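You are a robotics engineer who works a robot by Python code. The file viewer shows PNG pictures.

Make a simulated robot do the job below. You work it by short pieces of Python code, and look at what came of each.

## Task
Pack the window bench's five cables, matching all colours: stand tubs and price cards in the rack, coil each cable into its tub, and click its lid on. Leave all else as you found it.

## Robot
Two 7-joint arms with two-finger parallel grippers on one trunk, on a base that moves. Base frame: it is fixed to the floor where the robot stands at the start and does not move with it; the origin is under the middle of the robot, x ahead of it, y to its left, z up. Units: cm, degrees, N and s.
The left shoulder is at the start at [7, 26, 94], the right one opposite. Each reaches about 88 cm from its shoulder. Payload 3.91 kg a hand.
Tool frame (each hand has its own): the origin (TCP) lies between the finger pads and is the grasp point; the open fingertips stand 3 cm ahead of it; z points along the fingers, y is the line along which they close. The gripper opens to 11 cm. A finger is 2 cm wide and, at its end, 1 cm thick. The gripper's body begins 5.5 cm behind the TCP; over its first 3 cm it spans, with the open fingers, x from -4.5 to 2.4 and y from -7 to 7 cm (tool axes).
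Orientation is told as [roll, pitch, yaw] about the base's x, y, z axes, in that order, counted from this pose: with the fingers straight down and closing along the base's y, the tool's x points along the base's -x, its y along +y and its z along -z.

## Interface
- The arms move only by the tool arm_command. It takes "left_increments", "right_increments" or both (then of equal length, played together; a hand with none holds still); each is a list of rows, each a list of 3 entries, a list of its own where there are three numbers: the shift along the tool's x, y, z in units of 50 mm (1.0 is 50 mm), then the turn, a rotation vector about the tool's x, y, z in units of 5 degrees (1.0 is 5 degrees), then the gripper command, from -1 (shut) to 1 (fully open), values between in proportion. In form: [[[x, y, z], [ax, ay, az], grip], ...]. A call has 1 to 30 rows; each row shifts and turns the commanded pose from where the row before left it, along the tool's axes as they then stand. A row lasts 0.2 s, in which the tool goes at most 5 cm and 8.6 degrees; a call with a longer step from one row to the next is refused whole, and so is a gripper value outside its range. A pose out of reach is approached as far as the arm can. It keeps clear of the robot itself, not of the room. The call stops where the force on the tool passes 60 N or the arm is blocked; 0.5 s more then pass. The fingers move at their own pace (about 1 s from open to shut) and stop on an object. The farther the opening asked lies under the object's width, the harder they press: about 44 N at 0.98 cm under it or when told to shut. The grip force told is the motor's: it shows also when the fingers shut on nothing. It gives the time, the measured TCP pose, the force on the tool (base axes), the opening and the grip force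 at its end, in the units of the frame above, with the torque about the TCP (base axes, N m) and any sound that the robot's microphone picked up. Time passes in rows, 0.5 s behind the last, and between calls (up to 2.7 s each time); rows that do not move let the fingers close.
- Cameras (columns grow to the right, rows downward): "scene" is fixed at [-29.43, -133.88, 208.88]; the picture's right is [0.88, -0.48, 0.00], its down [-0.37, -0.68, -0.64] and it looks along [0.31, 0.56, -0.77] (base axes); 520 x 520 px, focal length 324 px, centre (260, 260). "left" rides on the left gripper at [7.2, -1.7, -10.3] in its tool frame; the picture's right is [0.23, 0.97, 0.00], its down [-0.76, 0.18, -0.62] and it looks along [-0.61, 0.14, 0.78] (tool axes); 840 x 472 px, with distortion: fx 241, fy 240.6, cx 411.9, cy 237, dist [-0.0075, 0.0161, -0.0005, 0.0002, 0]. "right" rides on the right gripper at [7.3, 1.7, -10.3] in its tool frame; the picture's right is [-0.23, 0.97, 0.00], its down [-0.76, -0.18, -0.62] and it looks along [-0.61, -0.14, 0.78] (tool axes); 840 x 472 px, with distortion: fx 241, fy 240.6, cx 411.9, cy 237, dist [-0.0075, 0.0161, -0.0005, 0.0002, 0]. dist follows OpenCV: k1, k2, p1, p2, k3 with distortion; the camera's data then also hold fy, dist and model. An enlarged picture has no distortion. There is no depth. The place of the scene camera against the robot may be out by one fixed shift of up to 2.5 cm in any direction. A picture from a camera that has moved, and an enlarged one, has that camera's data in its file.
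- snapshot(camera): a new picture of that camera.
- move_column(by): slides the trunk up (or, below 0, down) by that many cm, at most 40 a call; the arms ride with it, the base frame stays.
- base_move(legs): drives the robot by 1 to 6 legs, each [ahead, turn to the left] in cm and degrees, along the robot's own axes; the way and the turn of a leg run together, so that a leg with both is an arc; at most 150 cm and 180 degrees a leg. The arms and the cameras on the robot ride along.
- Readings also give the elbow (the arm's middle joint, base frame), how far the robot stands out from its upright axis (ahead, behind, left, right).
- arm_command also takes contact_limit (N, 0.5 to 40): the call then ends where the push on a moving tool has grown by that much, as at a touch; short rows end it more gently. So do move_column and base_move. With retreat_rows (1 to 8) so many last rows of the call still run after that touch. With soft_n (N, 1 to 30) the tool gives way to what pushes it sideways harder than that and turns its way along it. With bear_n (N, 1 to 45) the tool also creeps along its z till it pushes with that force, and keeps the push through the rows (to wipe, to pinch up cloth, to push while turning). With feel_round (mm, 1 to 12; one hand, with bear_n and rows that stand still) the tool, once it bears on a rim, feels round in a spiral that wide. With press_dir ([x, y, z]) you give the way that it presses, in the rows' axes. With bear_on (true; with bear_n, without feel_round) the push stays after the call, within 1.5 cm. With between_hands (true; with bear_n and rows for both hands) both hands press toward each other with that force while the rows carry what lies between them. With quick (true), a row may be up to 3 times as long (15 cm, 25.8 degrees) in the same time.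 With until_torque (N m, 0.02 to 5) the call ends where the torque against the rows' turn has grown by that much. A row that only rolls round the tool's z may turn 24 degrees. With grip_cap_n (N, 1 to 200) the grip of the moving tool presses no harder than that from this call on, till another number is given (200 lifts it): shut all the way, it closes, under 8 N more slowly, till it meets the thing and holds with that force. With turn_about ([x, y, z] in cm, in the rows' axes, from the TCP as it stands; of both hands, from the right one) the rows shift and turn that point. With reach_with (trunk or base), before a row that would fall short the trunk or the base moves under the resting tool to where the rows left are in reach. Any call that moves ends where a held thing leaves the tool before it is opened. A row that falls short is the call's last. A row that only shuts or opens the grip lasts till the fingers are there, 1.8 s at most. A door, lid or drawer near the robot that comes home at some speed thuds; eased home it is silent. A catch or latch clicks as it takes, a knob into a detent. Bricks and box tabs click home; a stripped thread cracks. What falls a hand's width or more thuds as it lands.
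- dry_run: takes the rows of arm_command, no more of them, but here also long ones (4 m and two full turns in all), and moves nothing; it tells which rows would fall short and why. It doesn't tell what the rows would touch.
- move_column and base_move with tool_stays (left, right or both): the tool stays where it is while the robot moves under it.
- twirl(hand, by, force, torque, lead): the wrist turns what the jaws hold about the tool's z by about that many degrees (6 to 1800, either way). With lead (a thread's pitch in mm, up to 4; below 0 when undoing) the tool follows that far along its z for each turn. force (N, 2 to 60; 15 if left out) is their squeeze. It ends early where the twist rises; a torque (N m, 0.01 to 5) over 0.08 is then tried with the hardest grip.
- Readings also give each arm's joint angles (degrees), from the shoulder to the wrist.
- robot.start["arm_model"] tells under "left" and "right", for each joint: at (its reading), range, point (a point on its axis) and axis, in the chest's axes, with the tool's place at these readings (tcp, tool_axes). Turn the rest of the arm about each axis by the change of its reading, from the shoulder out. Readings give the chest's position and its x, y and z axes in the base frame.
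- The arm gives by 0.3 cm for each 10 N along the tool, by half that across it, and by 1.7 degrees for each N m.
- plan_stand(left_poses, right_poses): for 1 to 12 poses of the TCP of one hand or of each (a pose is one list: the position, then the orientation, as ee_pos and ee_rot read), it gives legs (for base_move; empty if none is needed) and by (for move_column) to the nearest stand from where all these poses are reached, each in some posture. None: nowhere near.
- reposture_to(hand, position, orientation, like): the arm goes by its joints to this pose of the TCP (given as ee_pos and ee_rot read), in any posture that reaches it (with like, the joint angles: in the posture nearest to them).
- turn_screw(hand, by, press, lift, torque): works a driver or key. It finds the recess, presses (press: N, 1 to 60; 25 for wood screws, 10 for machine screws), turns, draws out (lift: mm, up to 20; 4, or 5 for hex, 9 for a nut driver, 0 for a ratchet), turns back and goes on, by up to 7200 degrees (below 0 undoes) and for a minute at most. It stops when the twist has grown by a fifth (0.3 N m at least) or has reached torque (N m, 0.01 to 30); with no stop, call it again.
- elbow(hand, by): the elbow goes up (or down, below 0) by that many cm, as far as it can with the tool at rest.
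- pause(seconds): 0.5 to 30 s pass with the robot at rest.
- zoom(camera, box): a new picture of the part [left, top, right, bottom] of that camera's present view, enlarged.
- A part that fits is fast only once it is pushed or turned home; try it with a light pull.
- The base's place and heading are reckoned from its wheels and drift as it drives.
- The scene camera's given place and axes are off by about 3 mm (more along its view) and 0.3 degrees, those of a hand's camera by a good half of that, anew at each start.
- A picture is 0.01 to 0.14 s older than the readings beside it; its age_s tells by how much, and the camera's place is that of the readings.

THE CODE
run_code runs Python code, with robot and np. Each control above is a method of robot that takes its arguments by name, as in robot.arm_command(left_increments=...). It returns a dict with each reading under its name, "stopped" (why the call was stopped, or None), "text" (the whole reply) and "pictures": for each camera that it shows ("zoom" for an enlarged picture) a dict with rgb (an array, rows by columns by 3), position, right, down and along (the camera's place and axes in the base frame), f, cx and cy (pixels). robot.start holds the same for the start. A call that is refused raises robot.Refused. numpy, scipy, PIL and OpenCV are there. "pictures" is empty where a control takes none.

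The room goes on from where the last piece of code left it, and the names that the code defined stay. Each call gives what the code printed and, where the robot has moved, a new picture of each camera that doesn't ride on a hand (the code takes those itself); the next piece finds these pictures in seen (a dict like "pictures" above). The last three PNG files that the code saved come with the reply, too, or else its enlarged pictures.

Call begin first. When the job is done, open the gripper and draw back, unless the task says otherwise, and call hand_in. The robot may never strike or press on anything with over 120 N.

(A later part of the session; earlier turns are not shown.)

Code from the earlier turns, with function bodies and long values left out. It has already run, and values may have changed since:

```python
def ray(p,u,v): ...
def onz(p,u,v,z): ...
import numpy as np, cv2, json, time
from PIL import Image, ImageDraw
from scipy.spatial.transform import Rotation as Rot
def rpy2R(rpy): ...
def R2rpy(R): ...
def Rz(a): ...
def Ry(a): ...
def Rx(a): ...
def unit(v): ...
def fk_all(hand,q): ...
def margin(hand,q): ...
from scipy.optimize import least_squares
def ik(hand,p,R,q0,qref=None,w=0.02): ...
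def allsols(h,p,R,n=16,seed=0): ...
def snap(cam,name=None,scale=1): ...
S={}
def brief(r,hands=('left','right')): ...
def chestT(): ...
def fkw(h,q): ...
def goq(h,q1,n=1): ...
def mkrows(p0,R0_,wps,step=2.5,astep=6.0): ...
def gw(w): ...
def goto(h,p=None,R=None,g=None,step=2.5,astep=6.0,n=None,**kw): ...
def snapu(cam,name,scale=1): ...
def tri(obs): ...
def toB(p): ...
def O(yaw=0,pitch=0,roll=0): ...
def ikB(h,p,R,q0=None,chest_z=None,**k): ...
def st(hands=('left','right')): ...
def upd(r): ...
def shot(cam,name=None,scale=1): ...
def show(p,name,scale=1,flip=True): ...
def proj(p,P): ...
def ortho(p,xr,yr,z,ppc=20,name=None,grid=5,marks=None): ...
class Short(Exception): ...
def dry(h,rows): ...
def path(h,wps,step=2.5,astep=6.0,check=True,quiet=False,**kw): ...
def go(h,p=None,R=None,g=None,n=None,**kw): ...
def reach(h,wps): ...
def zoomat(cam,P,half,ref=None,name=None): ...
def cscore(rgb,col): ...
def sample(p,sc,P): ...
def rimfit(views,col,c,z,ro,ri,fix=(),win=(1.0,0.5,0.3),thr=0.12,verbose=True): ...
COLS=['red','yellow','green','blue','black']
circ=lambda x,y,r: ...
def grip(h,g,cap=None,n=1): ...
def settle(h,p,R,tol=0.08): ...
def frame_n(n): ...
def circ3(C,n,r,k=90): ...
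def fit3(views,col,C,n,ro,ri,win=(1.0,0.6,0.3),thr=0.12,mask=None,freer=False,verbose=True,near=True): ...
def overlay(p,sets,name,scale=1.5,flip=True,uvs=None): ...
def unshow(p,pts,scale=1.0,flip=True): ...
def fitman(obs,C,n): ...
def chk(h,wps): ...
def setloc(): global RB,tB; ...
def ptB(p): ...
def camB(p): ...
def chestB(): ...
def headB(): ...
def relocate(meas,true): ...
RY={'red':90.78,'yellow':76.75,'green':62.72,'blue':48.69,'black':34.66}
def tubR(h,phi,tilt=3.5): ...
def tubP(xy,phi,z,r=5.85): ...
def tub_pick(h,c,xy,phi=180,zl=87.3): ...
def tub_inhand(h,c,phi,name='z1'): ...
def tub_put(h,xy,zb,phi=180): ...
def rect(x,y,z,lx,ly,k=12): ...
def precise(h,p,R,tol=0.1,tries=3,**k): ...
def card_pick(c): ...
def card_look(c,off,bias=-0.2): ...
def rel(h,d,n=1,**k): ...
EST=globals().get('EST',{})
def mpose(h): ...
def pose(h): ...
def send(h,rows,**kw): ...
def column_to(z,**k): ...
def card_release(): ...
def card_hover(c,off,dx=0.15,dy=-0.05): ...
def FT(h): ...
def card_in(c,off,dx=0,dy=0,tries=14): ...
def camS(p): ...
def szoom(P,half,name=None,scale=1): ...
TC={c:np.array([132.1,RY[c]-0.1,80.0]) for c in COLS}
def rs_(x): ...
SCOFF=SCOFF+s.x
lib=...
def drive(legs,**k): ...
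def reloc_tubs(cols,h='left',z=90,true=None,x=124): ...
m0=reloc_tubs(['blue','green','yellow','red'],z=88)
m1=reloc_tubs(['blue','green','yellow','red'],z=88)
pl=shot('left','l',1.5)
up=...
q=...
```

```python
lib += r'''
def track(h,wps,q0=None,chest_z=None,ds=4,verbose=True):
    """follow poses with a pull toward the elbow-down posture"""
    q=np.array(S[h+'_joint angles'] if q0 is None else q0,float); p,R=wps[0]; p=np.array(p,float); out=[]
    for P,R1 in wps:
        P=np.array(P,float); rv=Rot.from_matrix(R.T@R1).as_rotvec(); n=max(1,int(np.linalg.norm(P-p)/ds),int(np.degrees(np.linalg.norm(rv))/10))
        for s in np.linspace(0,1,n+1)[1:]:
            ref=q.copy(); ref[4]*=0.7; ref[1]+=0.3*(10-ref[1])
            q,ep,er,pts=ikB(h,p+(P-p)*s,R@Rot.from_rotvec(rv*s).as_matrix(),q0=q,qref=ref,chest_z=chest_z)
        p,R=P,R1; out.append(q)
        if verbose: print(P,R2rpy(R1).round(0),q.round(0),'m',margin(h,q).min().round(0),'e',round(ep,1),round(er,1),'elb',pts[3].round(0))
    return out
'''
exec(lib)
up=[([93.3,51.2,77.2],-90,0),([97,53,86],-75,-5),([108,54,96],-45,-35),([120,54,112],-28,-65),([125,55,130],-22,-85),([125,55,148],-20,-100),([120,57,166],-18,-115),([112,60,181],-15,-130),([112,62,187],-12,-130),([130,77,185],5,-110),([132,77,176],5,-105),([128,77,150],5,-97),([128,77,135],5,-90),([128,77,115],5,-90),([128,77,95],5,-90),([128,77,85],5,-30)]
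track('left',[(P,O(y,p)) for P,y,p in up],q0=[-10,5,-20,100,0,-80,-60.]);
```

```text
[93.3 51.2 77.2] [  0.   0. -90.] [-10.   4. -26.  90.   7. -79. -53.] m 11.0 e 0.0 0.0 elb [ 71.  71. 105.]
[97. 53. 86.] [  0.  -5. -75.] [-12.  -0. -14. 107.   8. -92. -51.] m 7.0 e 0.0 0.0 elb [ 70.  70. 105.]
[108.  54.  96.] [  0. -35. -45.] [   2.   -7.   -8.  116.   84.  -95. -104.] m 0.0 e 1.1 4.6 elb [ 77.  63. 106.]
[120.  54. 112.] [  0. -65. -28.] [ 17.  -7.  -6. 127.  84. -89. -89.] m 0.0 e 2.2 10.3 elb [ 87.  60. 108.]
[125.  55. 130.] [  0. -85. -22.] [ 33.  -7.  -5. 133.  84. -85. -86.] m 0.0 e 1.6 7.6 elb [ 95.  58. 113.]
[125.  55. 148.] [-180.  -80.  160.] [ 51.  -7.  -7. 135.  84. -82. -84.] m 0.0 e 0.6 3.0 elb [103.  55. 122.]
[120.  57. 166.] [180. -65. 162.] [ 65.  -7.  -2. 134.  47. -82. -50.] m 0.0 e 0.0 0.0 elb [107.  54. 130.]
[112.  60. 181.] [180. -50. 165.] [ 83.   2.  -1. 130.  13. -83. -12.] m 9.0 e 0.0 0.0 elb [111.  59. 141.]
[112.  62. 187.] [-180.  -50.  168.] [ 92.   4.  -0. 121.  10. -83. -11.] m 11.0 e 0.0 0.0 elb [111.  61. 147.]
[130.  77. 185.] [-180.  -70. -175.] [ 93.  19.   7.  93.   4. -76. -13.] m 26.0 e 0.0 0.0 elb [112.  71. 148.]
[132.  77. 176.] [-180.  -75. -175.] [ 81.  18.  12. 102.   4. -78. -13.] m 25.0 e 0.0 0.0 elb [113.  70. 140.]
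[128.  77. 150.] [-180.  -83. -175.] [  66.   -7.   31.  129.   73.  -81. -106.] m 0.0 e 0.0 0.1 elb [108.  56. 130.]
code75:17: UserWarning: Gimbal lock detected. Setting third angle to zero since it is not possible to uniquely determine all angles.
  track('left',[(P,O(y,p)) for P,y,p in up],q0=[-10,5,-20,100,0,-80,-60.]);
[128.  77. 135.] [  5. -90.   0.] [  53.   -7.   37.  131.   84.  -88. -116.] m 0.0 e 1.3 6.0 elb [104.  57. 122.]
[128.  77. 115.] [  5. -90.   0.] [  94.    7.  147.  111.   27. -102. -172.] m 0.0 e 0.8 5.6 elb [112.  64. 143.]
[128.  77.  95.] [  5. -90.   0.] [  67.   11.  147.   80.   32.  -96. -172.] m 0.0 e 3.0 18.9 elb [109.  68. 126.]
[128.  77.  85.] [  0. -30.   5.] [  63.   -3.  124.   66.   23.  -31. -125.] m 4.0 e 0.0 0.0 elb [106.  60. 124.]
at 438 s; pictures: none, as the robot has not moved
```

```python
import warnings; warnings.filterwarnings('ignore')
up=[([93.3,51.2,77.2],-90,0),([97,53,83],-75,-15),([110,55,94],-35,-55),([121,56,112],-20,-85),([125,57,130],-15,-105),([124,57,148],-15,-120),([119,58,166],-15,-135),([112,61,181],-12,-145),([112,62,187],-12,-145),([130,77,185],8,-120),([132,77,176],8,-118),([128,77,150],8,-112),([128,77,135],8,-103),([128,77,115],8,-92),([128,77,95],8,-75),([128,77,85],8,-30)]
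qs=track('left',[(P,O(y,p)) for P,y,p in up],q0=[-10,5,-20,100,0,-80,-60.]);
```

```text
[93.3 51.2 77.2] [  0.   0. -90.] [-10.   4. -26.  90.   7. -79. -53.] m 11.0 e 0.0 0.0 elb [ 71.  71. 105.]
[97. 53. 83.] [  0. -15. -75.] [-13.  -7.  10. 101. -47. -77. -22.] m 0.0 e 0.0 0.0 elb [ 68.  67. 106.]
[110.  55.  94.] [  0. -55. -35.] [-16.   0.  10. 110. -30. -38.   6.] m 7.0 e 0.0 0.0 elb [ 68.  72. 106.]
[121.  56. 112.] [  0. -85. -20.] [ -6.   4.   2. 118.  -5. -27.   6.] m 11.0 e 0.0 0.0 elb [ 75.  72. 105.]
[125.  57. 130.] [-180.  -75.  165.] [  9.   5.   1. 125.   2. -29.   3.] m 12.0 e 0.0 0.0 elb [ 84.  70. 106.]
[124.  57. 148.] [180. -60. 165.] [ 27.   5.   0. 131.   3. -39.   3.] m 12.0 e 0.0 0.0 elb [ 95.  67. 111.]
[119.  58. 166.] [180. -45. 165.] [ 51.   6.  -0. 133.   2. -49.   2.] m 11.0 e 0.0 0.0 elb [106.  63. 122.]
[112.  61. 181.] [-180.  -35.  168.] [ 75.   6.  -0. 130.   3. -60.  -2.] m 13.0 e 0.0 0.0 elb [111.  62. 136.]
[112.  62. 187.] [-180.  -35.  168.] [ 84.   7.   1. 122.  -3. -61.   4.] m 14.0 e 0.0 0.0 elb [112.  63. 142.]
[130.  77. 185.] [-180.  -60. -172.] [ 87.  23.   3.  96.   2. -63.  -4.] m 30.0 e 0.0 0.0 elb [113.  73. 144.]
[132.  77. 176.] [-180.  -62. -172.] [ 74.  21.   9. 104.   2. -61.  -5.] m 28.0 e 0.0 0.0 elb [112.  72. 136.]
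[128.  77. 150.] [-180.  -68. -172.] [ 34.  12.  24. 128.  -5. -52.   0.] m 16.0 e 0.0 0.0 elb [ 99.  71. 114.]
[128.  77. 135.] [-180.  -77. -172.] [ 16.   7.  26. 126.  -2. -40.   0.] m 14.0 e 0.0 0.0 elb [ 89.  71. 108.]
[128.  77. 115.] [-180.  -88. -172.] [  2.   3.  24. 110.   1. -21.   1.] m 10.0 e 0.0 0.0 elb [ 80.  71. 105.]
[128.  77.  95.] [  0. -75.   8.] [  1.   3.  22.  83.   2. -11.   3.] m 10.0 e 0.0 0.0 elb [ 79.  71. 105.]
[128.  77.  85.] [  0. -30.   8.] [ 14.   9.  22.  68.  -2. -54.   5.] m 16.0 e 0.0 0.0 elb [ 88.  72. 108.]
at 438 s; pictures: none, as the robot has not moved
```

```python
path('left',[([108,60,87],O(-30),gw(6)),([95,47,84],O(-90))])
pl=shot('left'); z=zoomat('left',[96,51,74.4],110,pl,'z1')
ortho(z,(91,104),(47,56),74.65,60,'o1',grid=1); st('left')
```

```text
left B [95.03 47.05 83.96] rpy [ -0.1   0.1 -90. ] F [ 0.4 -1.   0.4] T [-0.01  0.   -0.01] w 5.95 gf 0.1 q [ -5   1 -22  97 -29 -92 -22] elb [ 74.  68. 105.]
t 443.0 chest [ 60.28  46.52 142.9 ] stopped None {}
at 443 s; pictures: scene, z1.png, o1.png
```

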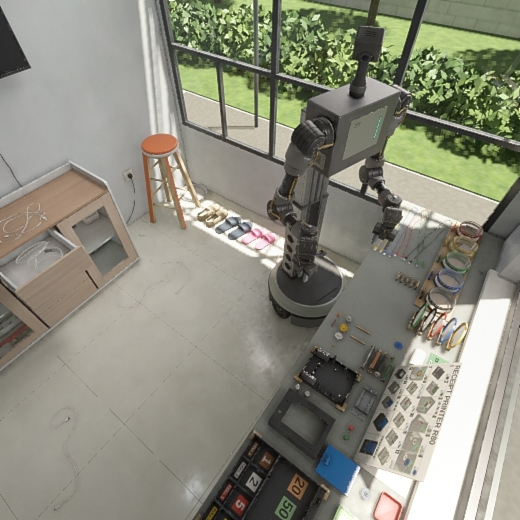

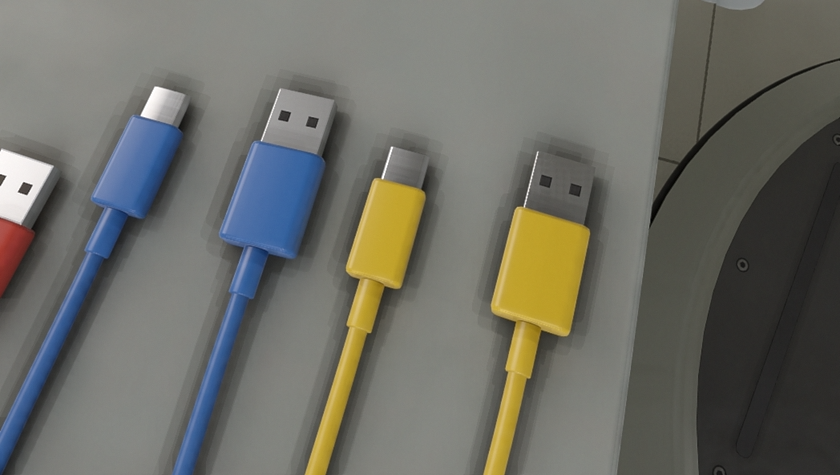

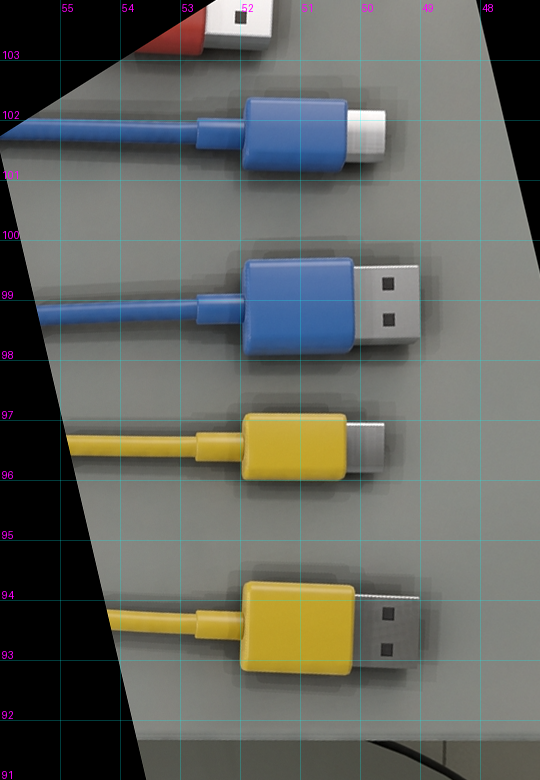

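```python
lib += r'''
def plug_pick(h,xy,yaw,w=2.5,cap=20,zt=77.15):
    R=O(yaw); go(h,[xy[0],xy[1],80.5],R,g=gw(w),n=3,quiet=True)
    precise(h,[xy[0],xy[1],78.4],R,step=1)
    r=go(h,[xy[0],xy[1],zt],R,step=0.2,contact_limit=3,quiet=True)
    if r['stopped']:
        print('touch at',pose(h)[0]); 
        if pose(h)[0][2]>zt+0.3: raise Exception('landed on something')
        rel(h,[0,0,0.08])
    grip(h,-1,cap=cap,n=3); st(h)
'''
exec(lib)
plug_pick('left',(93.42,50.95),-92)
rel('left',[0.5,1,3],step=1)
pl=shot('left'); z=zoomat('left',pose('left')[0]+[0,2,-3.5],170,pl,'z1'); st('left')
```

```text
left B [93.41 50.95 77.14] rpy [ -0.    0.1 -91.9] F [ 0.5 -0.1  0.5] T [0.   0.01 0.01] w 1.4 gf 16.7 q [ -5   9 -28  88 -26 -78 -20] elb [ 76.  73. 105.]
t 448.8 chest [ 60.39  46.69 142.85] stopped None {}
left B [93.88 51.94 80.11] rpy [ -0.    0.1 -91.8] F [-0.2  0.5  0.4] T [0.   0.02 0.04] w 1.4 gf 17.3 q [ -8   6 -21  95 -30 -84 -23] elb [ 74.  72. 105.]
t 450.1 chest [ 60.39  46.67 142.85] stopped None {}
at 450 s; pictures: scene, z1.png
```

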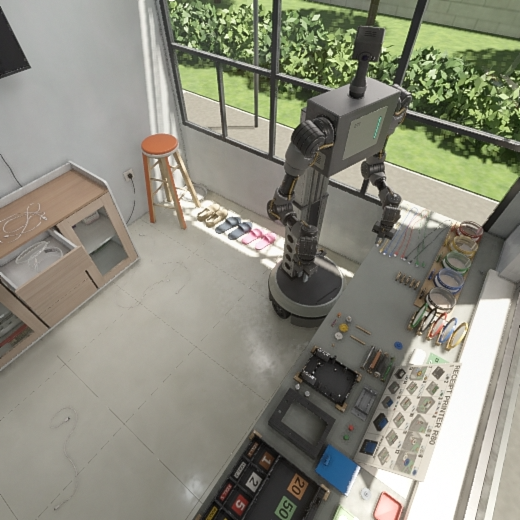

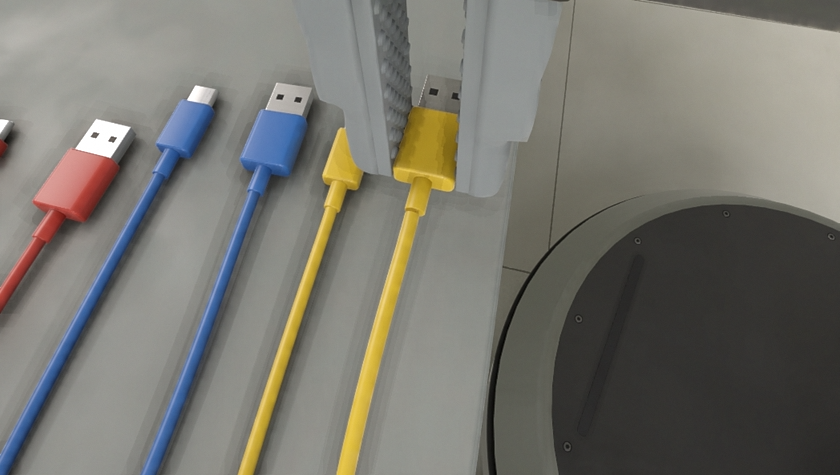

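```python
def sview(name,P=(112,68,90),half=85,scale=1.7):
    return szoom(P,half,name,scale)
path('left',[([97,55,84],O(-75,-15)),([108,58,95],O(-35,-55))],step=2,astep=5); st('left')
sview('s1',half=60)
path('left',[([119,58,112],O(-20,-85)),([124,58,130],O(-15,-105))],step=2,astep=5); st('left')
sview('s2',P=(112,68,100));
```

```text
left B [108.    58.03  95.07] rpy [  0.1 -55.  -35. ] F [ 0.5  0.8 -0.6] T [0.02 0.04 0.  ] w 1.4 gf 16.5 q [-20  12   2 115 -24 -36  15] elb [ 68.  80. 107.]
t 454.8 chest [ 60.4   46.69 142.88] stopped None {}
left B [124.    57.99 129.99] rpy [-179.8  -74.9  164.9] F [0.1 0.2 0.5] T [-0.02 -0.02  0.01] w 1.4 gf 16.3 q [  7   0   8 127  -6 -29   3] elb [ 83.  66. 106.]
t 459.6 chest [ 60.43  46.69 142.85] stopped None {}
at 460 s; pictures: scene, s1.png, s2.png
```

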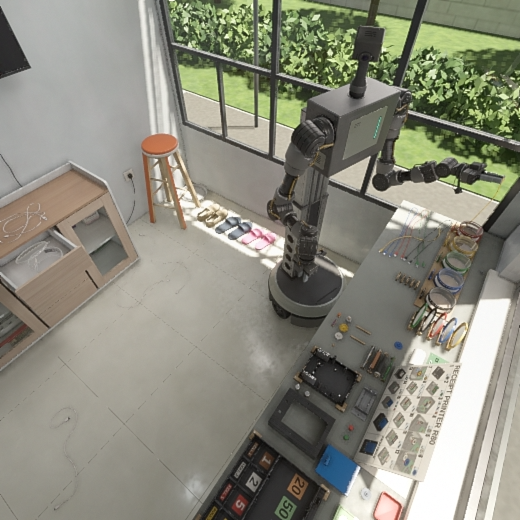

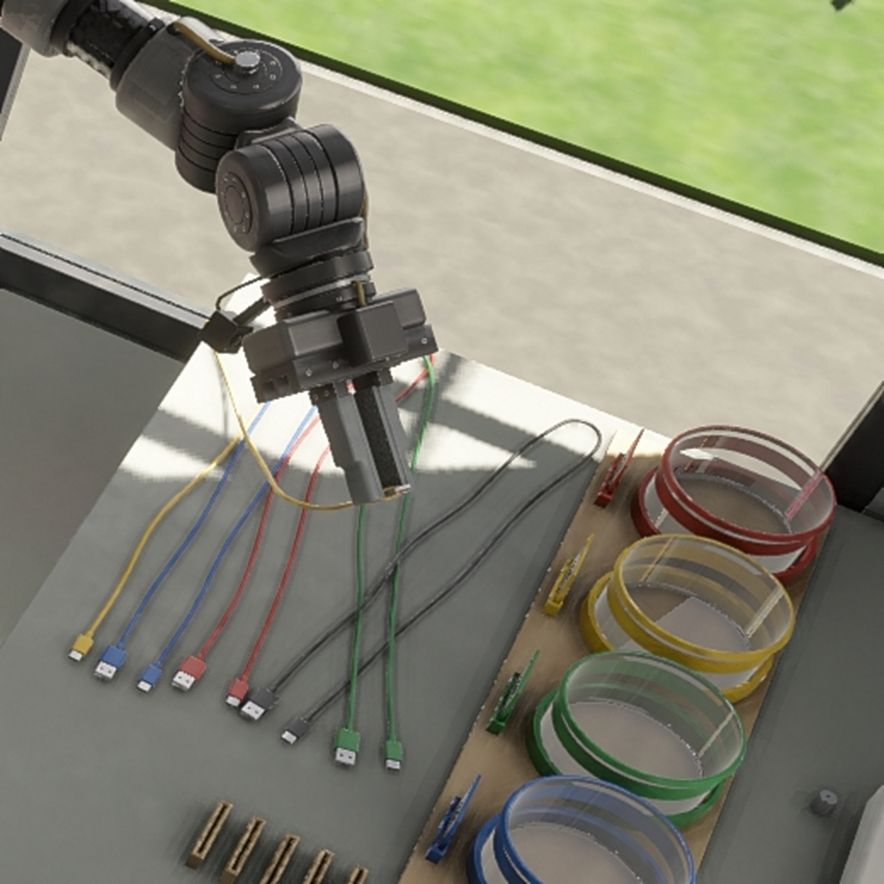

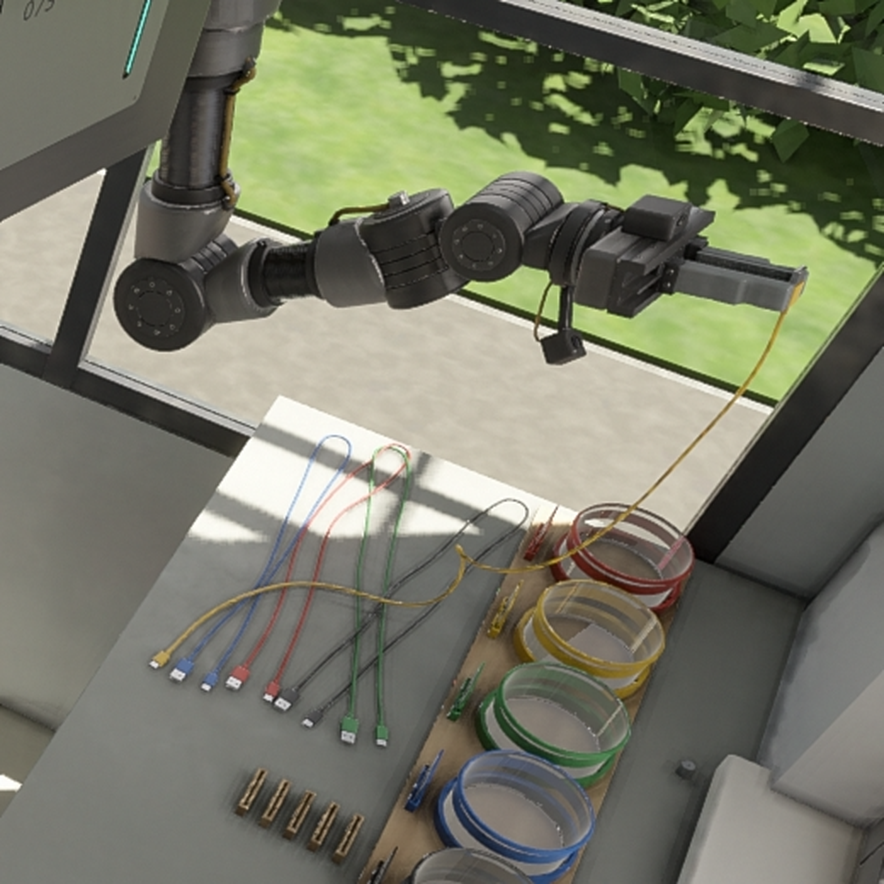

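```python
path('left',[([123,58,148],O(-15,-120)),([118,59,166],O(-15,-135))],step=2,astep=5); st('left')
sview('s1',P=(112,68,115),half=110)
path('left',[([112,61,180],O(-12,-143))],step=1.5,astep=5); st('left')
upd(robot.pause(seconds=2))
sview('s2',P=(112,68,125),half=125);
```

```text
left B [118.04  58.98 165.97] rpy [-180.   -44.9  165. ] F [ 0.9 -0.   0.9] T [-0.02 -0.01 -0.05] w 1.4 gf 16.9 q [ 51   3   5 135  -6 -51   5] elb [106.  61. 121.]
t 465.4 chest [ 60.4   46.7  142.85] stopped None {}
left B [112.01  61.04 180.02] rpy [180.  -37.1 168. ] F [ 0.5 -0.3  0.4] T [ 0.03  0.01 -0.04] w 1.4 gf 16.7 q [ 74   0   6 131  -5 -63  -2] elb [111.  58. 135.]
t 469.2 chest [ 60.42  46.67 142.88] stopped None {}
at 471 s; pictures: scene, s1.png, s2.png
```

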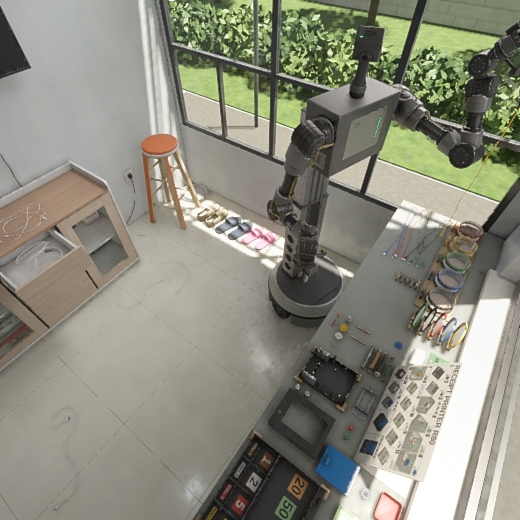

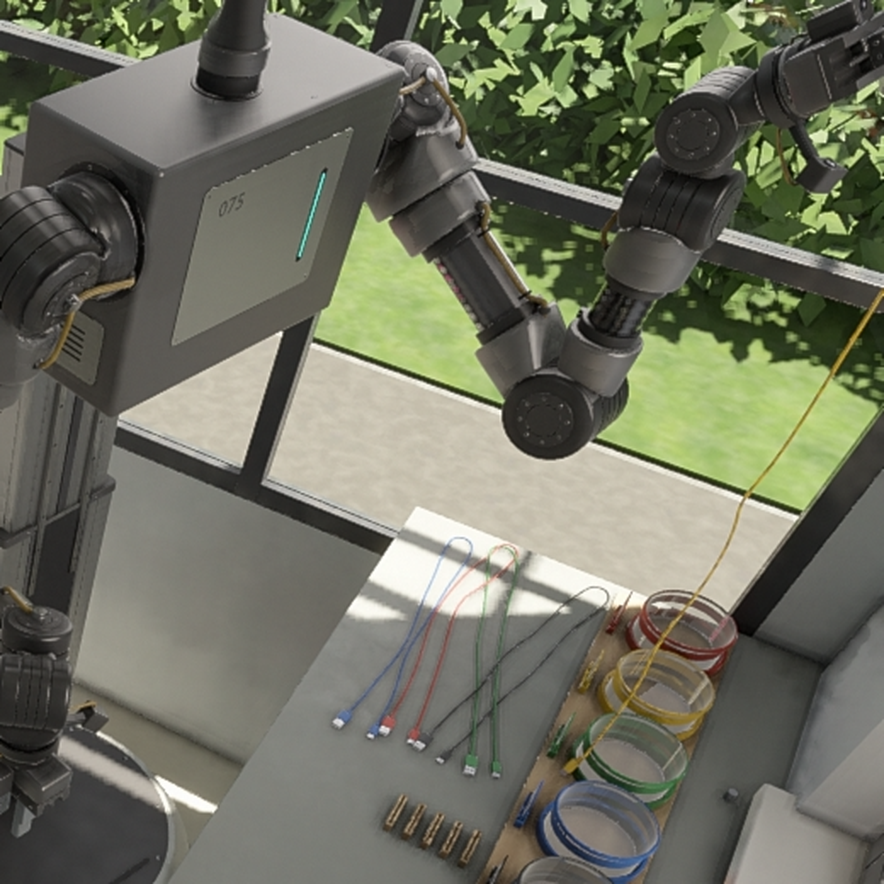

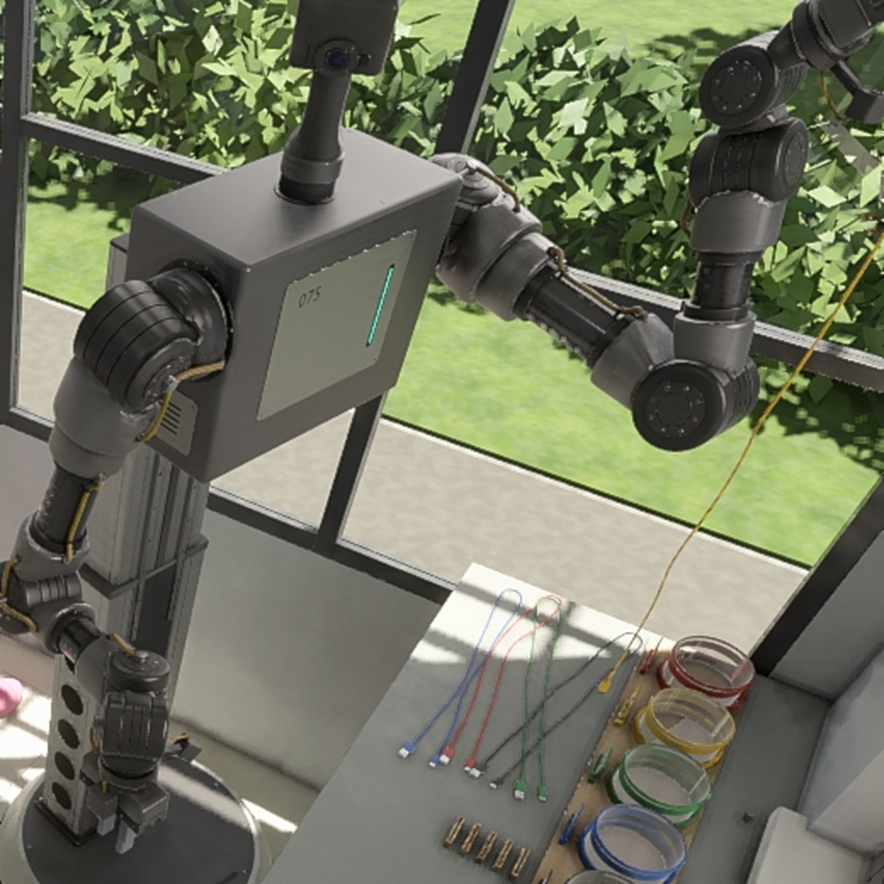

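```python
for P,y,p in (([104,26,96],50,-45),([108,22,98],55,-45),([106,20,102],55,-50),([110,18,100],60,-45)):
    print(P,chk('right',[([85,5,91],O(-50,-15)),([95,12,93],O(10,-35)),(P,O(y,p))])[0], ikB('right',P,O(y,p),q0=[10,10,-30,90,0,-60,0])[:3])
```

```text
[104, 26, 96] True (array([ 32.78,  31.21, -59.71,  97.79, -41.44, -23.13,  46.39]), np.float64(0.0033340826047430906), np.float64(0.002139034198834378))
[108, 22, 98] True (array([ 42.47,  32.21, -62.62,  89.05, -46.28, -11.11,  45.43]), np.float64(0.0036059759577913944), np.float64(0.00203706840483789))
[106, 20, 102] True (array([ 40.1 ,  38.45, -57.81,  97.43, -46.4 ,  -7.88,  47.42]), np.float64(0.000962480995183016), np.float64(0.0008516030299208739))
[110, 18, 100] True (array([ 53.2 ,  34.82, -72.73,  82.78, -45.53,   1.92,  44.96]), np.float64(0.008848107885901523), np.float64(0.005323644745151571))
at 471 s; pictures: scene
```

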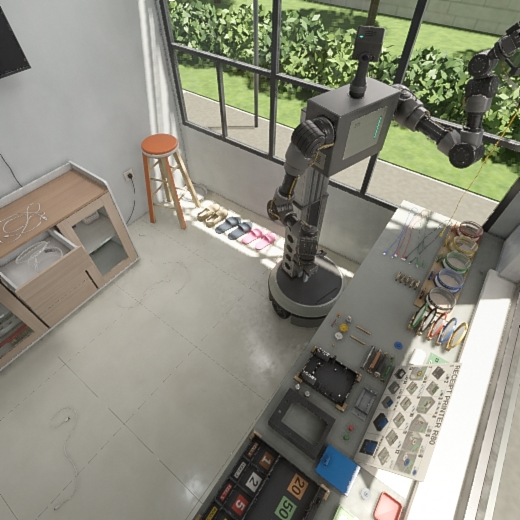

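```python
path('right',[([85,5,91],O(-50,-15),1),([95,12,93],O(10,-35)),([106,26,99],O(55,-48))],step=3,astep=8); st('right')
pr=shot('right'); zr=zoomat('right',[122,66,83],110,pr,'z1')
zs=szoom([120,62,83],45,'s1',1.6)
```

```text
right B [106.1   26.    98.98] rpy [  0.  -47.9  55. ] F [ 0.6  0.1 -0.1] T [-0.03 -0.01 -0.01] w 11.0 gf 0.0 q [ 23  17 -25  92 -69 -29  32] elb [ 73.   5. 110.]
t 477.2 chest [ 60.35  46.63 142.93] stopped None {}
at 478 s; pictures: scene, z1.png, s1.png
```

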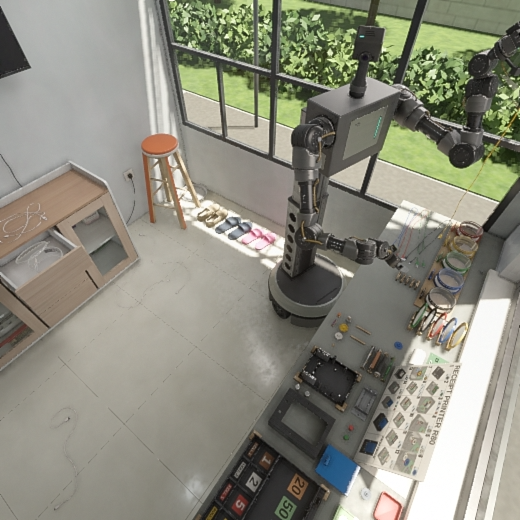

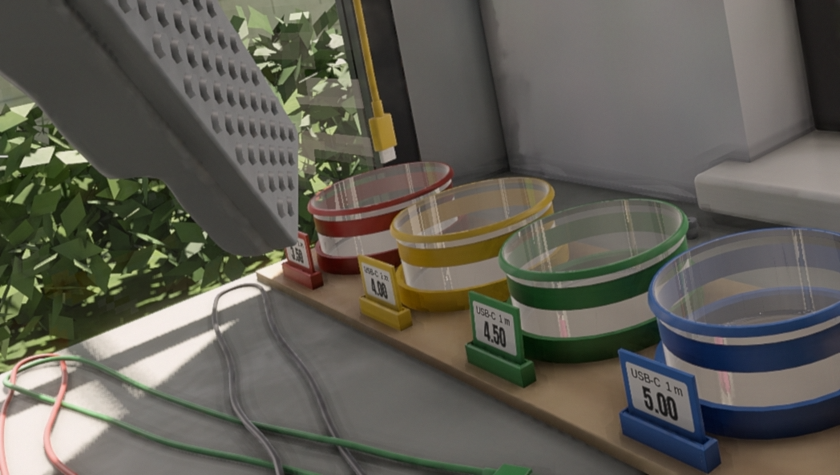

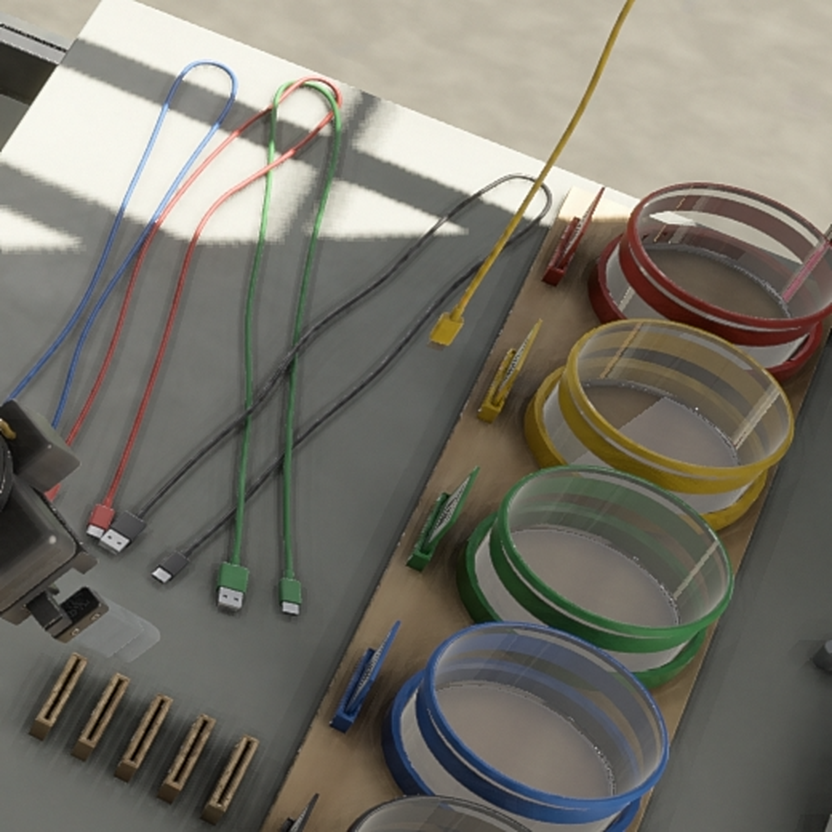

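```python
lib += r'''
SCYAW=globals().get('SCYAW',0.0)
def camS(p):
    q=dict(p); R=Rz(63.1+SCYAW)
    for k in ('right','down','along'): q[k]=R@np.array(p[k],float)
    q['position']=Rz(63.1)@np.array(p['position'],float)+SCOFF; return q
'''
exec(lib)
uv=unshow(zs,[(604,187),(542,320),(477,467),(399,622),(229,606),(290,614),(207,62)],1.6,flip=False)
Pw=np.array([[123.85,RY[c]+2.4,78.8] for c in COLS[:4]]+[[116.15,51.3,74.3],[119.25,53.0,74.3],[100.65,96.8,74.2]])
def adj(z,x):
    q=dict(z); q['position']=z['position']+x[:3]
    for k in ('right','down','along'): q[k]=Rz(x[3])@z[k]
    return q
s=least_squares(lambda x:(proj(adj(zs,x),Pw)-uv).ravel(),np.zeros(4)); print(s.x,s.fun.round(1)); SCOFF=SCOFF+s.x[:3]; SCYAW+=s.x[3]
zs=adj(zs,s.x)
x,e=tri([(zs,*unshow(zs,[(437,348)],1.6,flip=False)[0]),(zr,*unshow(zr,[(389,161)])[0])]); print('plug tip',x,e)
p,R=pose('left'); print('grasp',p+2.6*R[:,2])
overlay(zs,[np.vstack([circ3(TC[c],[0,0,1],6.0,40) for c in COLS])],'z1',scale=1.6,flip=False)
```

```text
[ 1.79  1.61 -1.56  0.65] [-2.2 -2.9 -1.8 -1.4 -2.9 -1.4  0.4  2.  -0.6  2.5  1.8  0.9  5.7 -0.1]
plug tip [118.79  60.74  89.13] [0.01, 0.01]
grasp [113.55  60.71 182.09]
at 478 s; pictures: z1.png
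```

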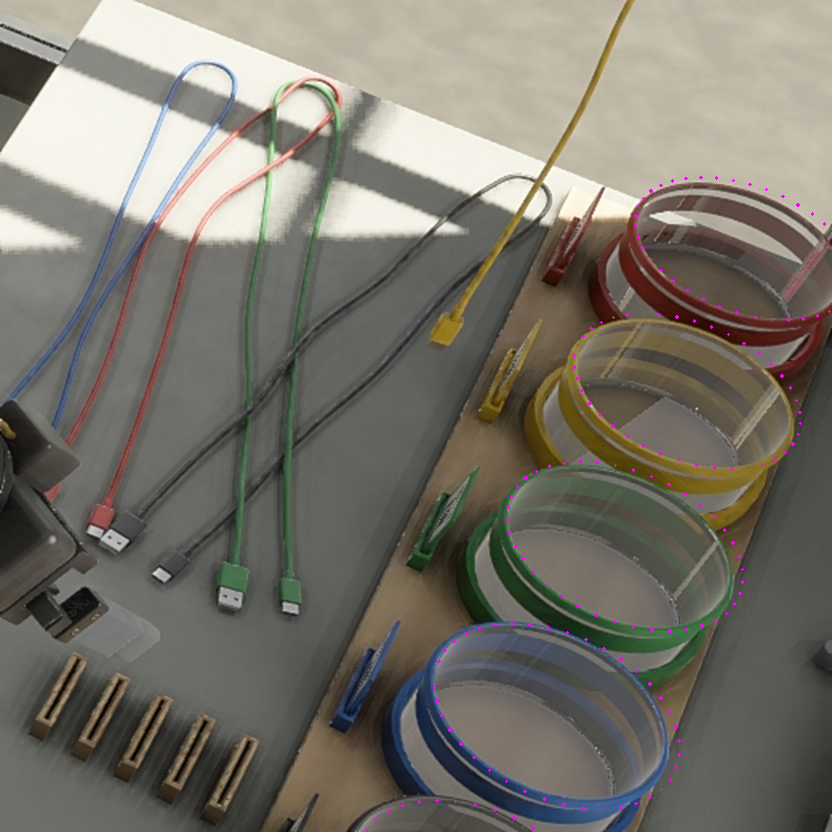

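```python
lib += r'''
def gp(P,R): return np.array(P,float)-2.6*R[:,2]
def grasp_pt(h='left'):
    p,R=pose(h); return p+2.6*R[:,2]
def watch(c,zc=82,half=60,shalf=28,name='w',dy=0):
    P=[132,RY[c]+dy,zc]; zr=zoomat('right',P,half); zs=szoom(P,shalf)
    a=Image.fromarray(zr['rgb'][::-1,::-1].copy()); b=Image.fromarray(zs['rgb'])
    I=Image.new('RGB',(840+520,520)); I.paste(a,(0,0)); I.paste(b,(840,0)); I.save(name+'.png')
    return zr,zs
def wtri(w,a,b):
    zr,zs=w; return tri([(zr,*unshow(zr,[a])[0]),(zs,b[0]-840,b[1])])
'''
exec(lib)
R1=O(8,-105)
path('left',[(gp([122,70,182],O(0,-122)),O(0,-122)),(gp([130.5,76.7,178],R1),R1)],step=1.0,astep=2.5); st('left')
upd(robot.pause(seconds=3))
w=watch('yellow',84,70,30)
```

```text
left B [128.06  76.31 177.34] rpy [ 179.9  -75.  -172. ] F [-0.3  0.3 -0.1] T [0.01 0.05 0.03] w 1.4 gf 17.4 q [ 82  26   2 107  -2 -85   3] elb [113.  74. 141.]
t 483.7 chest [ 60.31  46.62 143.13] stopped None {}
at 488 s; pictures: scene, w.png
```

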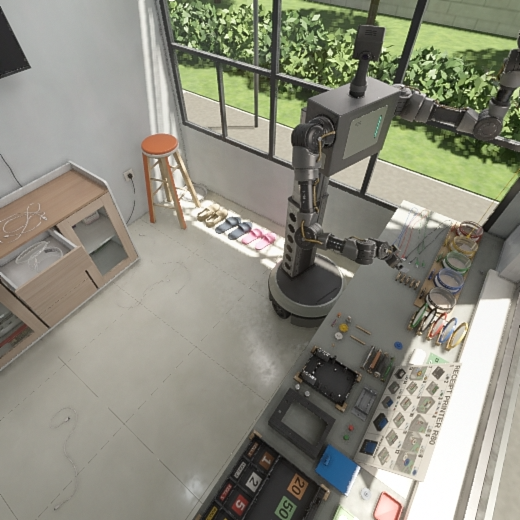

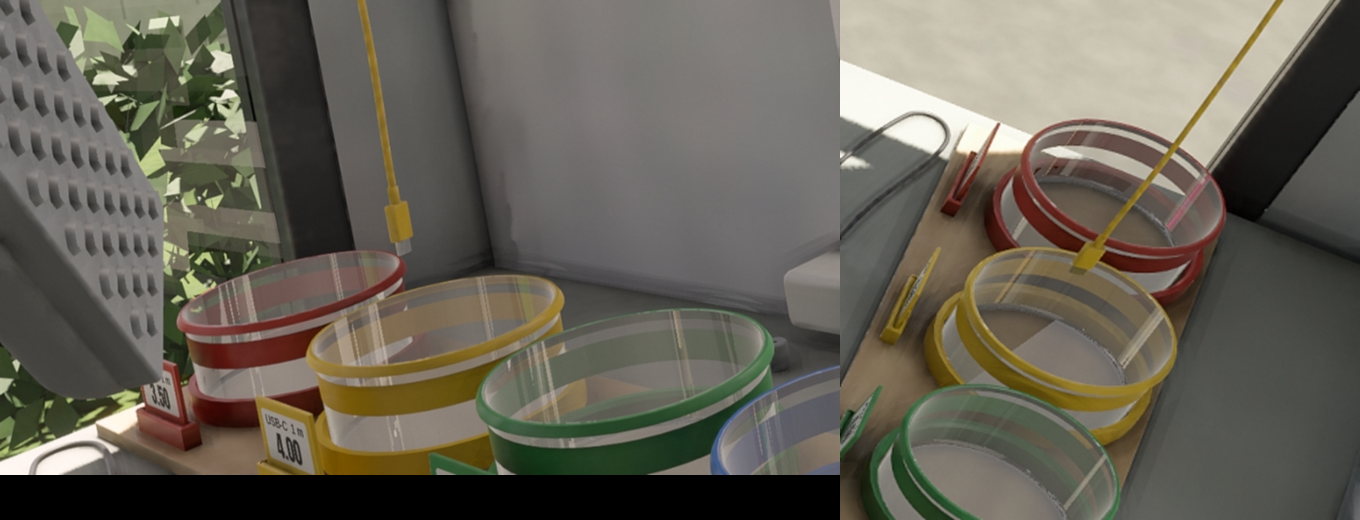

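```python
x,e=wtri(w,(404,253),(1076,272)); g0=grasp_pt(); print(x,e,g0,x-g0)
OFF=x-g0
tip=np.array([132.0,76.7+3.0,76.0])
path('left',[(gp(np.array([tip[0],tip[1]-2,82])-OFF,R1),R1),(gp(tip-OFF,R1),R1)],step=0.6)
upd(robot.pause(seconds=1.5))
w=watch('yellow',81,60,26); print(grasp_pt())
```

```text
[130.65  75.75  83.55] [0.06, 0.06] [130.54  76.66 178.01] [  0.11  -0.91 -94.46]
[131.89  80.6  170.53]
at 494 s; pictures: scene, w.png
```

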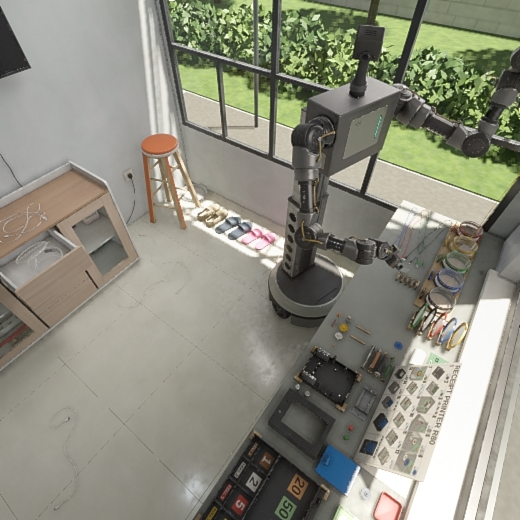

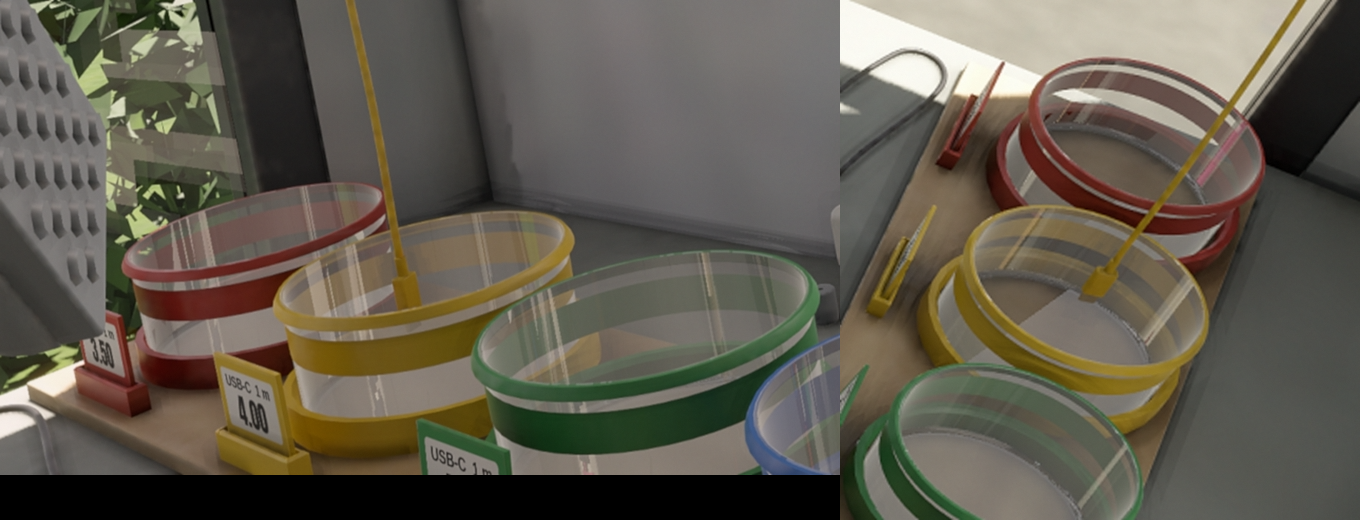

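```python
lib += r'''
CO=globals().get('CO',{})
def coilR(z,yaw=8):
    return O(yaw,float(np.interp(z,[90,110,135,175],[-85,-92,-102,-105])))
def spiral(dth,dz,r1=None,step=0.8,check=True,c1=None):
    n=max(1,int(np.ceil(np.hypot(dz,np.radians(dth)*max(CO['r'],r1 or 0))/step))); wps=[]
    r0=CO['r']; r1=r0 if r1 is None else r1; c0=np.array(CO['c'],float); c1=c0 if c1 is None else np.array(c1,float)
    for s in np.linspace(0,1,n+1)[1:]:
        th=np.radians(CO['th']+dth*s); r=r0+(r1-r0)*s; z=CO['z']-dz*s; R=coilR(z,CO.get('yaw',8)); c=c0+(c1-c0)*s
        wps.append((gp([c[0]+r*np.cos(th),c[1]+r*np.sin(th),z],R),R))
    for i in range(0,len(wps),28): path('left',wps[i:i+28],step=4,astep=8,check=check)
    CO['th']+=dth; CO['z']-=dz; CO['r']=r1; CO['c']=c1
'''
exec(lib)
g0=grasp_pt(); CO.update(c=[131.9,77.3],r=3.3,th=90,z=g0[2],yaw=8)
spiral(10,1.2); spiral(80,5.0,r1=4.0)
w=watch('yellow',83,75,32,'w1')
spiral(90,7.0)
w=watch('yellow',83,75,32,'w2'); print(CO)
```

```text
path left stopped: stopped in row 12 (left hand): the arm was blocked; the commanded pose is now the measured one err [-0.92 -0.48  1.32] 0.4
{'c': array([131.9,  77.3]), 'r': 4.0, 'th': 270, 'z': np.float64(157.32989499845132), 'yaw': 8}
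at 503 s; pictures: scene, w1.png, w2.png
```

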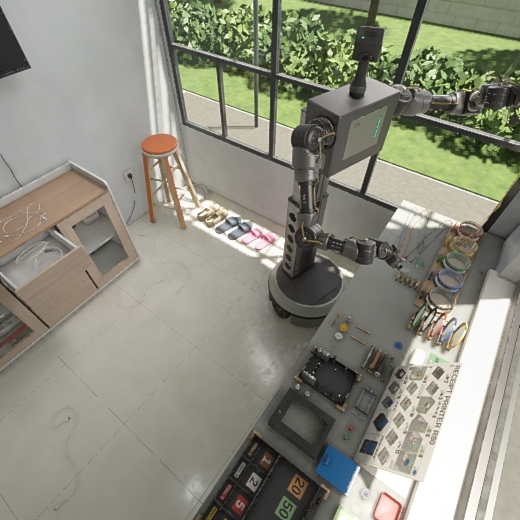

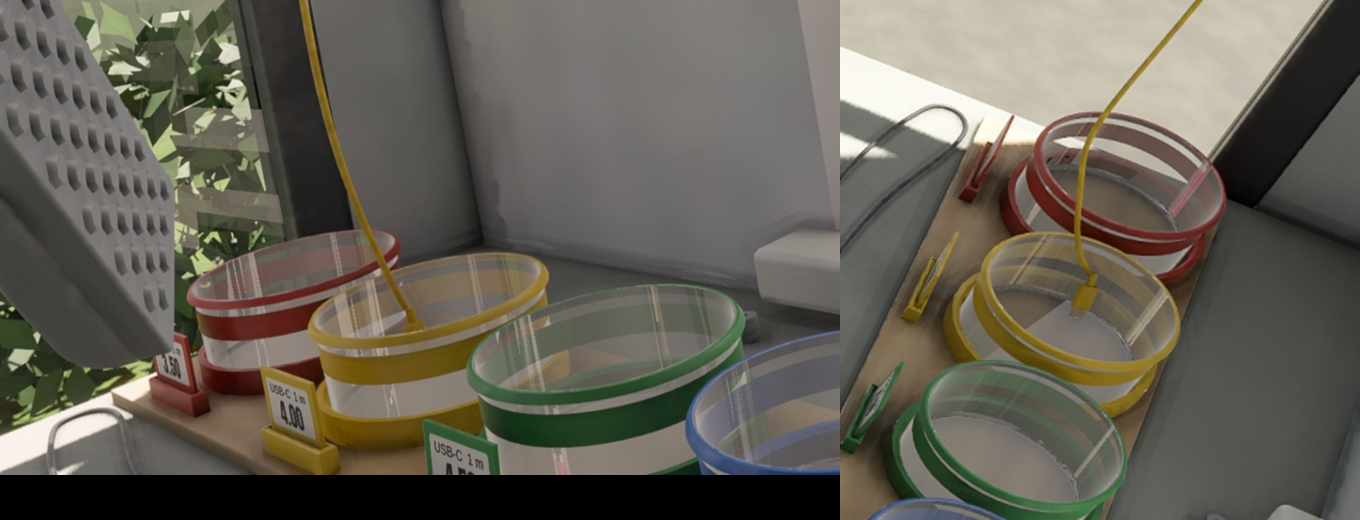

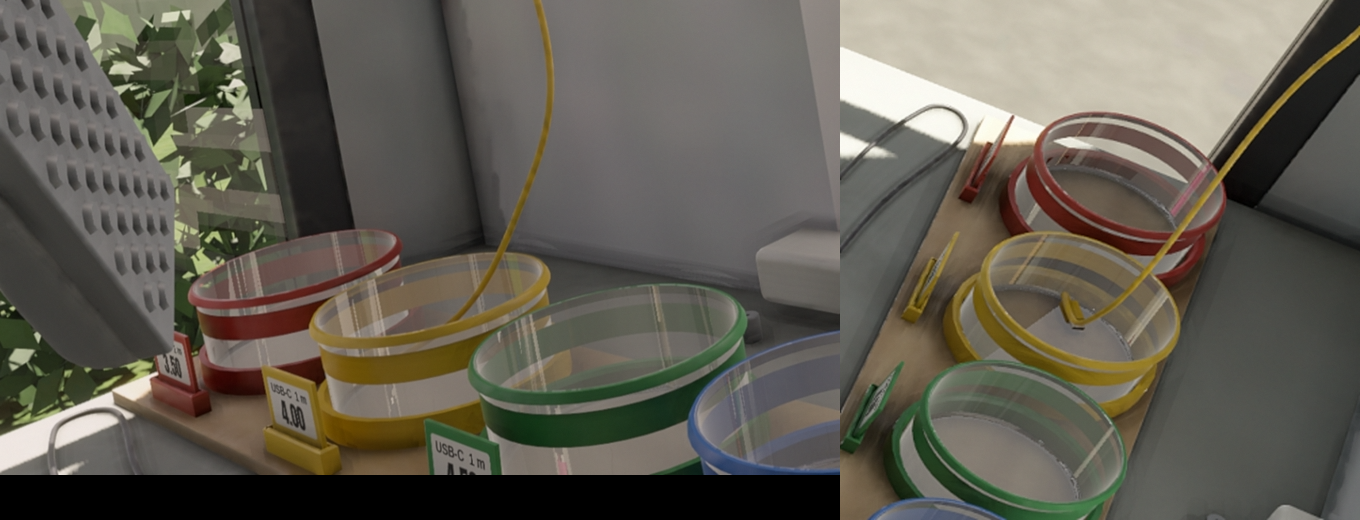

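```python
print(S['text']); st('left')
z=szoom([100,85,140],110,'s1',1.7)
q=np.array(S['left_joint angles']); p,R,pts=fkw('left',q); print([ptB(x).round(0) for x in pts])
```

```text
t: 502.1
left_ee_pos: [123.08, -81.3, 158.04]
left_ee_rot: [178.8, -76.0, 126.6]
left_ft_force: [0.2, -1.0, -1.2]
left_torque: [0.01, 0.04, 0.03]
left_gripper_width: 1.4
left_finger_force: 16.7
left_joint angles: [69.8, 64.8, -39.0, 126.7, -16.6, -80.0, 76.9]
left_elbow: [131.5, -46.42, 138.89]
right_ee_pos: [71.49, -83.15, 98.74]
right_ee_rot: [0.0, -47.9, -7.7]
right_ft_force: [0.7, -0.4, -0.2]
right_torque: [-0.01, 0.0, 0.01]
right_gripper_width: 11.0
right_finger_force: 0.0
right_joint angles: [23.3, 16.8, -25.4, 91.7, -69.2, -28.7, 32.2]
right_elbow: [37.52, -62.62, 110.08]
left joints allow a turn about the tool's z of: [310.0, -160.0]
the left forearm leant on something, up to 49 N
trunk travel left (down, up): [-93.7, 0.3]
robot x, y, heading: [68.58, -32.3, -79.9]
stands out: [60.9, 28.4, 67.3, 43.3]
chest position: [68.55, -32.82, 142.85]
chest axes: [[0.1747, -0.9846, -0.0009], [0.9846, 0.1747, 0.0016], [-0.0015, -0.0011, 1.0]]
stops so far: 1
stopped in row 12 (left hand): the arm was blocked; the commanded pose is now the measured one
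left B [128.48  72.47 158.04] rpy [ 178.8  -76.  -170.9] F [ 1.  -0.3 -1.2] T [-0.03  0.03  0.03] w 1.4 gf 16.7 q [ 70  65 -39 127 -17 -80  77] elb [102.  95. 139.]
t 502.1 chest [ 60.32  46.43 142.85] stopped stopped in row 12 (left hand): the arm was blocked; the commanded pose is now the measured one {}
[array([ 73.,  62., 143.]), array([ 75.,  69., 143.]), array([ 82.,  78., 141.]), array([102.,  96., 139.]), array([108.,  77., 152.]), array([110.,  70., 154.]), array([115.,  71., 155.])]
at 504 s; pictures: s1.png
```

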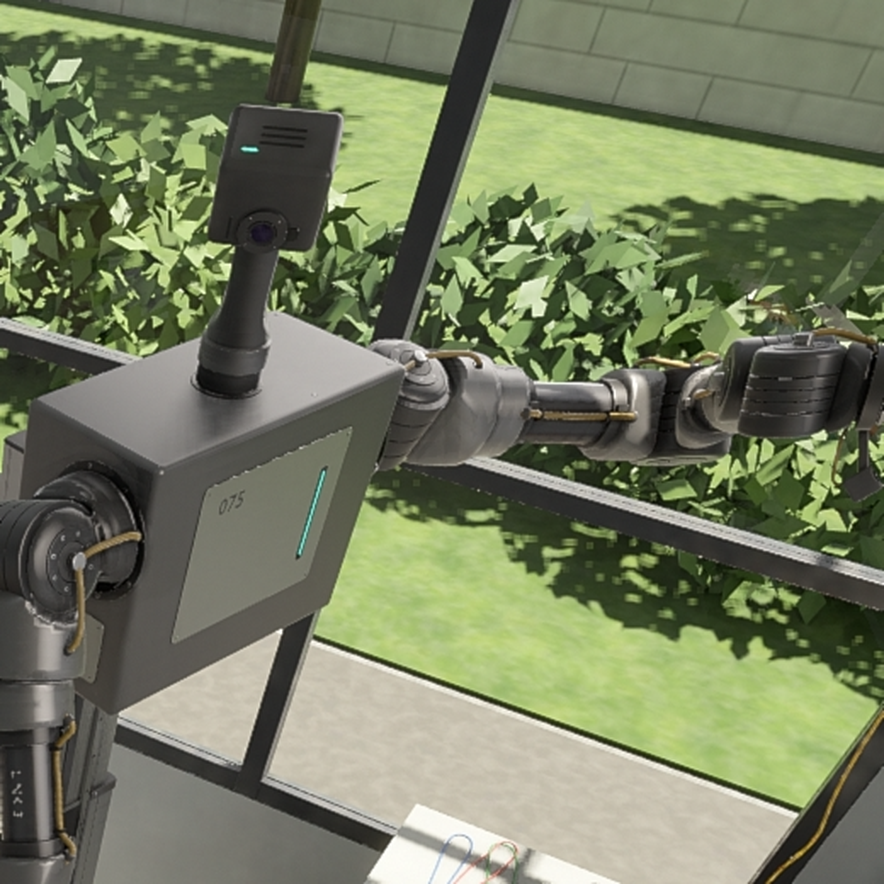

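```python
EST.clear()
r=upd(robot.elbow(hand='left',by=-8)); print([l for l in r['text'].split('\n') if ':' not in l or 'stop' in l]); st('left')
if ptB(S['left_elbow'])[1]<94:
    r=upd(robot.elbow(hand='left',by=-12)); print([l for l in r['text'].split('\n') if ':' not in l or 'stop' in l]); st('left'); print(ptB(S['left_elbow']))
w=watch('yellow',83,75,32,'w1')
```

```text
['the left forearm leant on something, up to 6 N', 'stops so far: 1']
left B [128.31  72.6  157.87] rpy [ 179.2  -75.9 -171.3] F [-0.4  1.  -1.3] T [ 0.    0.   -0.01] w 1.4 gf 16.8 q [ 70  63 -33 127 -34 -80  89] elb [103.  94. 139.]
t 505.1 chest [ 60.34  46.55 142.65] stopped None {}
at 505 s; pictures: scene, w1.png
```

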